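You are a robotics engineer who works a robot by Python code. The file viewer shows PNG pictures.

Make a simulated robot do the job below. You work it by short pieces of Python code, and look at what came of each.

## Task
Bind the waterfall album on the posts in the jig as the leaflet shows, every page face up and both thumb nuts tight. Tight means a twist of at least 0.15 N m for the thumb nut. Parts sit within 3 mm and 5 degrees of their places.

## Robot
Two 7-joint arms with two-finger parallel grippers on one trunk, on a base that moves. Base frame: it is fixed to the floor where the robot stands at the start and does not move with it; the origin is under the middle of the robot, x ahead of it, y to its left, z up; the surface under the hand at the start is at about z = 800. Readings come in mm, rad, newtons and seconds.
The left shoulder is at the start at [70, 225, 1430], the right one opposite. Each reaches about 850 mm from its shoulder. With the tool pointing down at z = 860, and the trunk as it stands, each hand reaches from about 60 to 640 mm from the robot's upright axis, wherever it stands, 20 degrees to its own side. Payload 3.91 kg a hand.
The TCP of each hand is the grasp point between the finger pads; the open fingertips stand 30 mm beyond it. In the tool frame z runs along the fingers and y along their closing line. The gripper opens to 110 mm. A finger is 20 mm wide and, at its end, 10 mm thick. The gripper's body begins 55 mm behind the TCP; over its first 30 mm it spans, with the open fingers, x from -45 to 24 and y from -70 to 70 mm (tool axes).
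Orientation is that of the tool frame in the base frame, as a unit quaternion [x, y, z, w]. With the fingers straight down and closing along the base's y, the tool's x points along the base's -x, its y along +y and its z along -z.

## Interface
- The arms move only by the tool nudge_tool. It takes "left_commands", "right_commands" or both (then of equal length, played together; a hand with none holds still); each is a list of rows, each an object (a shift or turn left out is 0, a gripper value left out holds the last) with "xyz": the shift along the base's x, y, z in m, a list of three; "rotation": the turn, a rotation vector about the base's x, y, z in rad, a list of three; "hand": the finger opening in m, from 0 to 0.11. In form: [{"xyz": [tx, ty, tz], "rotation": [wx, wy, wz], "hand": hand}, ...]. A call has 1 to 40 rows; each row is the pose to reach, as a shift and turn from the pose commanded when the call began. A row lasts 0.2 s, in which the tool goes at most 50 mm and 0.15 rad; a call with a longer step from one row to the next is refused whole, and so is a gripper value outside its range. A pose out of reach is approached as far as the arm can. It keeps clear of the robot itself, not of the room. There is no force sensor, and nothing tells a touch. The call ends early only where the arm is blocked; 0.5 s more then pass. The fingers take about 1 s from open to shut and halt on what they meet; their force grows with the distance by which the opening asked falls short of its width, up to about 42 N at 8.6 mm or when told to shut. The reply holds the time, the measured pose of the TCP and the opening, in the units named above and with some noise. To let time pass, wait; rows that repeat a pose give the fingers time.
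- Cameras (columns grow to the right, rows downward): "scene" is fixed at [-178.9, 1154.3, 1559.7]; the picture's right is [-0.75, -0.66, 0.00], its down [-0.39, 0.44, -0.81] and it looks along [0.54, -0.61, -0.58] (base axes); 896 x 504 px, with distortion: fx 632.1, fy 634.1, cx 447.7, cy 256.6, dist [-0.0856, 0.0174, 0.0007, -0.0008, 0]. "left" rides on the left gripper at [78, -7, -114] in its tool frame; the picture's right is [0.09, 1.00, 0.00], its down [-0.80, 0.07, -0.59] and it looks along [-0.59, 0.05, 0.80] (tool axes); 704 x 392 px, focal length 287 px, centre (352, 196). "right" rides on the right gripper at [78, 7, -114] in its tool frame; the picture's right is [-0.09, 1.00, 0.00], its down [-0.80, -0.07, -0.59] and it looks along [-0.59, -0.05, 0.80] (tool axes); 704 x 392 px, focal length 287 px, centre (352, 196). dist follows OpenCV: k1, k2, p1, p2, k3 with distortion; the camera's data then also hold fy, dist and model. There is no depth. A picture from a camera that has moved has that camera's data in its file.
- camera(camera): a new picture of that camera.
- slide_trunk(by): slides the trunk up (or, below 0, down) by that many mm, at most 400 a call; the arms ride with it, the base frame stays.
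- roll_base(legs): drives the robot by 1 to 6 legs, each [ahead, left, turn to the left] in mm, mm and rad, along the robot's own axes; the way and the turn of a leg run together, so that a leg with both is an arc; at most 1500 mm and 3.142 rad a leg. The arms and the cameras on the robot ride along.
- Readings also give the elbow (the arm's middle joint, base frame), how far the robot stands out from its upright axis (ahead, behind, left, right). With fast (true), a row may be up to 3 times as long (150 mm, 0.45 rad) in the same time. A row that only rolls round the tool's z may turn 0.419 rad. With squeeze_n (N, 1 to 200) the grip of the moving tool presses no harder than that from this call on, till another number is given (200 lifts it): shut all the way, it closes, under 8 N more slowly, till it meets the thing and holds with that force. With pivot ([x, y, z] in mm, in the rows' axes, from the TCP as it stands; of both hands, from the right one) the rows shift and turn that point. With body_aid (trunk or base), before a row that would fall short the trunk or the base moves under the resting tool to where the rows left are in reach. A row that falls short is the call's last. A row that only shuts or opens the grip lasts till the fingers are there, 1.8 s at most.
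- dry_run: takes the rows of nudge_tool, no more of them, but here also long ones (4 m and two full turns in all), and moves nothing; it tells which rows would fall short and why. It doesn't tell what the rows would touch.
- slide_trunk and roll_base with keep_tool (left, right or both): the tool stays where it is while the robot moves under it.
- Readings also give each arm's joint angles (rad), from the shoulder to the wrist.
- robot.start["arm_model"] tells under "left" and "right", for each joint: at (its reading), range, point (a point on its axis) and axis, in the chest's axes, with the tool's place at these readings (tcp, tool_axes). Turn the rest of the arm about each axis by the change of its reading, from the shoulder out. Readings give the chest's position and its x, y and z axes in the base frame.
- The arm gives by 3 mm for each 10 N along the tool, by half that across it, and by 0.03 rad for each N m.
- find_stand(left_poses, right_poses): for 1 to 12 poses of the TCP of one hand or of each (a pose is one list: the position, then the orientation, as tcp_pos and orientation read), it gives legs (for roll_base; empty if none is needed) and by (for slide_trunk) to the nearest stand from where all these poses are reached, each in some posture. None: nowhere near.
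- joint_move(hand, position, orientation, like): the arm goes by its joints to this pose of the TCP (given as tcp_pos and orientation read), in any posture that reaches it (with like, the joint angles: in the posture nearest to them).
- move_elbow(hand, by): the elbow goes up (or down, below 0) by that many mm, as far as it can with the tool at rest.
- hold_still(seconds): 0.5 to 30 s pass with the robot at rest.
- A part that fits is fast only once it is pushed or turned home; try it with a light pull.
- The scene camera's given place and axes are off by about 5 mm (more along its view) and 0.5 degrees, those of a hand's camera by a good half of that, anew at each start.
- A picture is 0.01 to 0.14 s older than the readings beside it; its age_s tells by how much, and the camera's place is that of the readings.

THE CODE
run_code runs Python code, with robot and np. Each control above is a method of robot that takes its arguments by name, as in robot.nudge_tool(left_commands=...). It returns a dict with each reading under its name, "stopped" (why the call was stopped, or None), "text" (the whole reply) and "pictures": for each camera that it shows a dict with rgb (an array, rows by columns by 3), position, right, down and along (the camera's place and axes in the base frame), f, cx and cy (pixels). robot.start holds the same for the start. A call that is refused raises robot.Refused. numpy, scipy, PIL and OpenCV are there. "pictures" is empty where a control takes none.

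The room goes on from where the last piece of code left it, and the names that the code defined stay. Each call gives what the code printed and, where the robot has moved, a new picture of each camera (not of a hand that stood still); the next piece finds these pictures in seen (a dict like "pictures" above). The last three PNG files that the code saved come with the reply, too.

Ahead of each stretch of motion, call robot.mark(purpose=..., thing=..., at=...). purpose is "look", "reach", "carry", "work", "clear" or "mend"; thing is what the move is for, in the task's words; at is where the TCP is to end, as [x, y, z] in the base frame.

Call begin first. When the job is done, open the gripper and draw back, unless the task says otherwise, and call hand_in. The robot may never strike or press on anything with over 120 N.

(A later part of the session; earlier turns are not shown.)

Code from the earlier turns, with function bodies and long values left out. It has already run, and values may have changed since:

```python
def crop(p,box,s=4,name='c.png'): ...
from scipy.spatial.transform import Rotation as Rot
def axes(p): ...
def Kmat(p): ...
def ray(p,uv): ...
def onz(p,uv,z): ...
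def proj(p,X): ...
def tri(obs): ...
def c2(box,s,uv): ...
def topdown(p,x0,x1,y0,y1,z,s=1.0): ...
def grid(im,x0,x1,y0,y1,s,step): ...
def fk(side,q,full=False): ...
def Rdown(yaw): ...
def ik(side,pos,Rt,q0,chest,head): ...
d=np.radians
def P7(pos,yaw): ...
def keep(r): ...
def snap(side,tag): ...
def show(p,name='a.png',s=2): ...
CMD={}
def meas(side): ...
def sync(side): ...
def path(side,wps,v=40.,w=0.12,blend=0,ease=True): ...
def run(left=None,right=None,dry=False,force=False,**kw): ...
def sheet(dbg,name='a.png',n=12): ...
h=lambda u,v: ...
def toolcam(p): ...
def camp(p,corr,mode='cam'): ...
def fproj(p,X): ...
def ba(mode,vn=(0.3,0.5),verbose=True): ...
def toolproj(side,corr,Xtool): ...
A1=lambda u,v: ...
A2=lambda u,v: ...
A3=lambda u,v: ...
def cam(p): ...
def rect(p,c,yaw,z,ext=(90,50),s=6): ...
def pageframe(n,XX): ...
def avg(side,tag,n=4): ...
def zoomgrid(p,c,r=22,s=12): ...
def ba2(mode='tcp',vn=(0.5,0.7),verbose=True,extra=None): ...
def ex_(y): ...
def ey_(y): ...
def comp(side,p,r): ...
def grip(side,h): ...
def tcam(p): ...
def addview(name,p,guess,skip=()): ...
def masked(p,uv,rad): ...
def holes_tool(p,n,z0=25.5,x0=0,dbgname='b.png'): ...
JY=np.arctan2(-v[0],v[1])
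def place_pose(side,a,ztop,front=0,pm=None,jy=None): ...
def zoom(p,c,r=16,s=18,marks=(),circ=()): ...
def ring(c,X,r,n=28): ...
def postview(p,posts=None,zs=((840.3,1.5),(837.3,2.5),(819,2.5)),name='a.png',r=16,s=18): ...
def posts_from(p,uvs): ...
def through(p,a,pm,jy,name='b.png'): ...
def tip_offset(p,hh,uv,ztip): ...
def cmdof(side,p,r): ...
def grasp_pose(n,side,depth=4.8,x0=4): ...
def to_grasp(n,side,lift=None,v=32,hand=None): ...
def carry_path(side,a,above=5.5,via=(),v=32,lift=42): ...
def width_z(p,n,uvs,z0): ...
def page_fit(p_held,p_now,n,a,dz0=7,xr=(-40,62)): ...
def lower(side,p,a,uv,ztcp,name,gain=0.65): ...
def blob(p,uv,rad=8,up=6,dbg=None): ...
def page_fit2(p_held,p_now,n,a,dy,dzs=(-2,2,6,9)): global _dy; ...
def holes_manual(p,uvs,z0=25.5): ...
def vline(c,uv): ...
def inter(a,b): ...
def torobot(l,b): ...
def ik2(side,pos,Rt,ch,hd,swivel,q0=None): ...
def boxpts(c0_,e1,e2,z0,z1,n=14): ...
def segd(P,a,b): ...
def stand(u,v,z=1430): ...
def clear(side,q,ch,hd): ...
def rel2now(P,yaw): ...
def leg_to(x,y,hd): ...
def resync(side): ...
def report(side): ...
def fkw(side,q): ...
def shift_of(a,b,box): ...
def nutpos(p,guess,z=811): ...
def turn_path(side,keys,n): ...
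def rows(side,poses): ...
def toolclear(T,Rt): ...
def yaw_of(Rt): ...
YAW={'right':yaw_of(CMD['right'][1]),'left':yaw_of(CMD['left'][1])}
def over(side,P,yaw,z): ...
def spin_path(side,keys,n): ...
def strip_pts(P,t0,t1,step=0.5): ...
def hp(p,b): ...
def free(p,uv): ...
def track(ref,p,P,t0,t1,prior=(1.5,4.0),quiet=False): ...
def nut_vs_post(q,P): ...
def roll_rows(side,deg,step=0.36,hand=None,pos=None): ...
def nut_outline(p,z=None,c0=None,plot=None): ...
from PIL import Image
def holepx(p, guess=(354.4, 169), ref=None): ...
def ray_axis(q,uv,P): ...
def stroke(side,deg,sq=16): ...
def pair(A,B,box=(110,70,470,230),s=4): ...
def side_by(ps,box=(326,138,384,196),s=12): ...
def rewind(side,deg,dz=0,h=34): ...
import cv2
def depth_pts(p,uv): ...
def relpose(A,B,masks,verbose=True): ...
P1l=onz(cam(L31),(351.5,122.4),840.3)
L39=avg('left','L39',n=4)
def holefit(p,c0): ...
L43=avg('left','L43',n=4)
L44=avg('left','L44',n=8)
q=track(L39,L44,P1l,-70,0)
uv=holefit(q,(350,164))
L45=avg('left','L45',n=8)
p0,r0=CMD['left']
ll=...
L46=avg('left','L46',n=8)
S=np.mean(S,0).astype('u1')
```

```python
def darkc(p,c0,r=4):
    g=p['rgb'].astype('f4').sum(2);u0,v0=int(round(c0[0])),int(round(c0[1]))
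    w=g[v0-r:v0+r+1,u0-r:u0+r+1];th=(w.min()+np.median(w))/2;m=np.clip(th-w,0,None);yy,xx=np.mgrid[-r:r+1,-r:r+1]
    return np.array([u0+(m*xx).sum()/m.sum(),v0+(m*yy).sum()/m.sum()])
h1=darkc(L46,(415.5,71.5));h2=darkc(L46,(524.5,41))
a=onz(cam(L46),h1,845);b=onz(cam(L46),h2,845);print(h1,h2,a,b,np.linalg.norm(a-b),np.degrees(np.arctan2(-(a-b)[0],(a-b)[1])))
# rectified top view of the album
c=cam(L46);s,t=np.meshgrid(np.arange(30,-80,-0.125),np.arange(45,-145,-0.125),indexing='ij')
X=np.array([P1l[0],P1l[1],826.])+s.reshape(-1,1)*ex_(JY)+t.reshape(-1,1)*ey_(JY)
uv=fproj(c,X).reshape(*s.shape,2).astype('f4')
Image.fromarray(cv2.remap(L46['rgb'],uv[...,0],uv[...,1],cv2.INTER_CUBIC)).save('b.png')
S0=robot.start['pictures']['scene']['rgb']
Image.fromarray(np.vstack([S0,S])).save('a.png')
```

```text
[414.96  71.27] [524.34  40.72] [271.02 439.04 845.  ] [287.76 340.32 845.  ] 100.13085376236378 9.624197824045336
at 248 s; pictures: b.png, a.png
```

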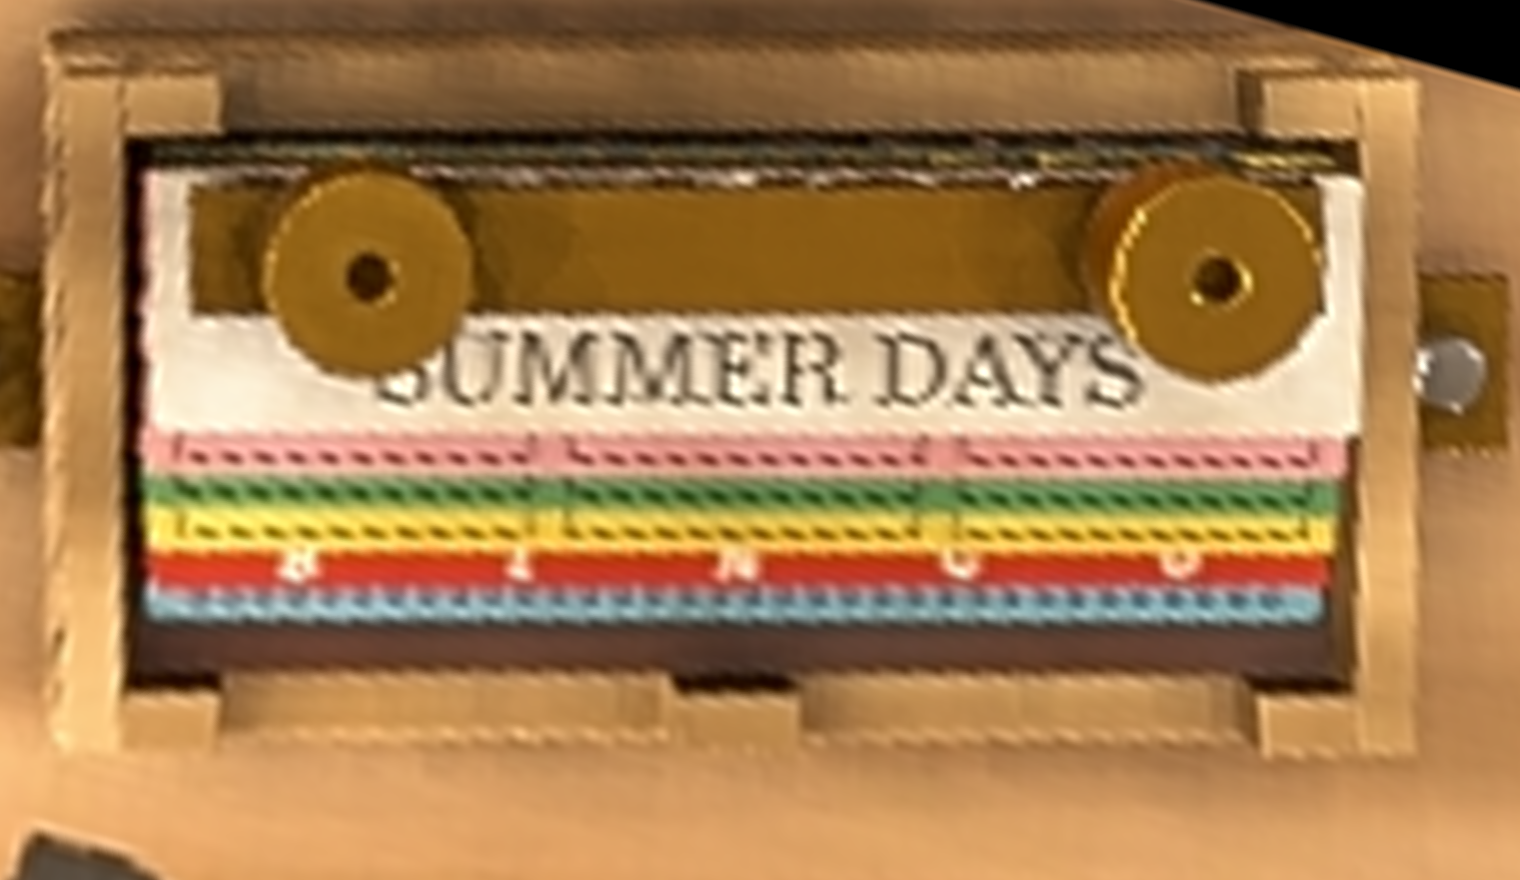

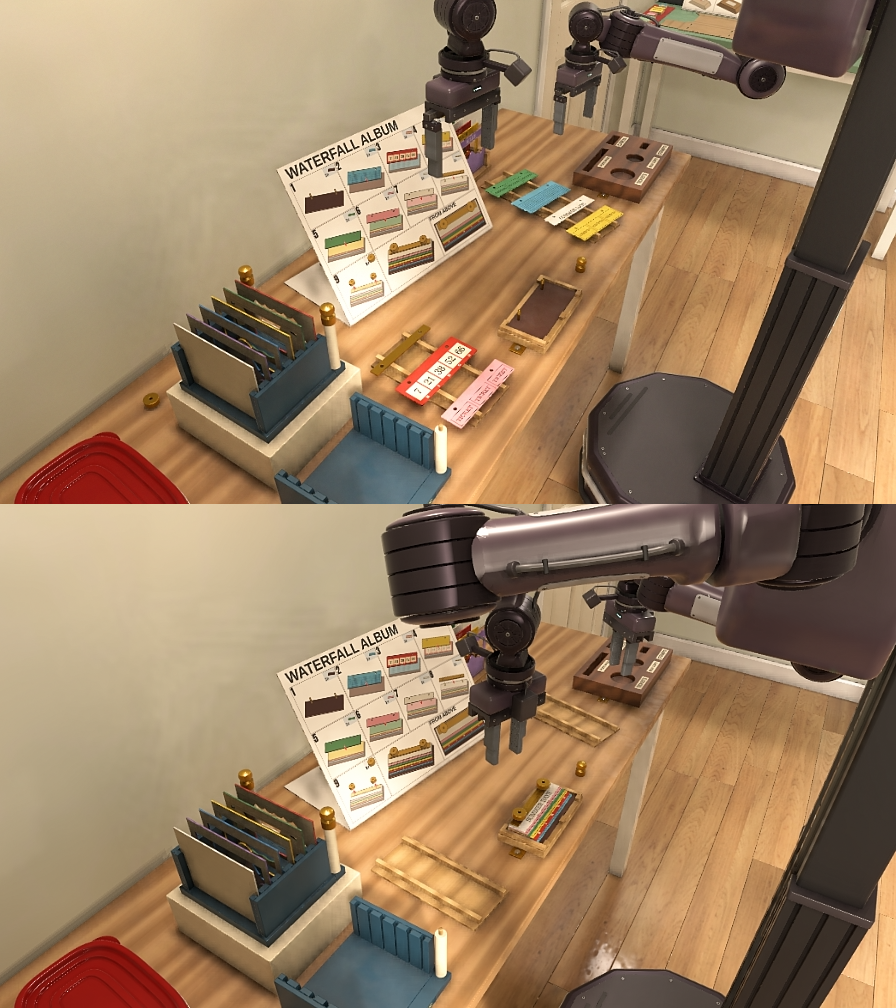

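Request:
hand_in()

```text
Handed in.
```

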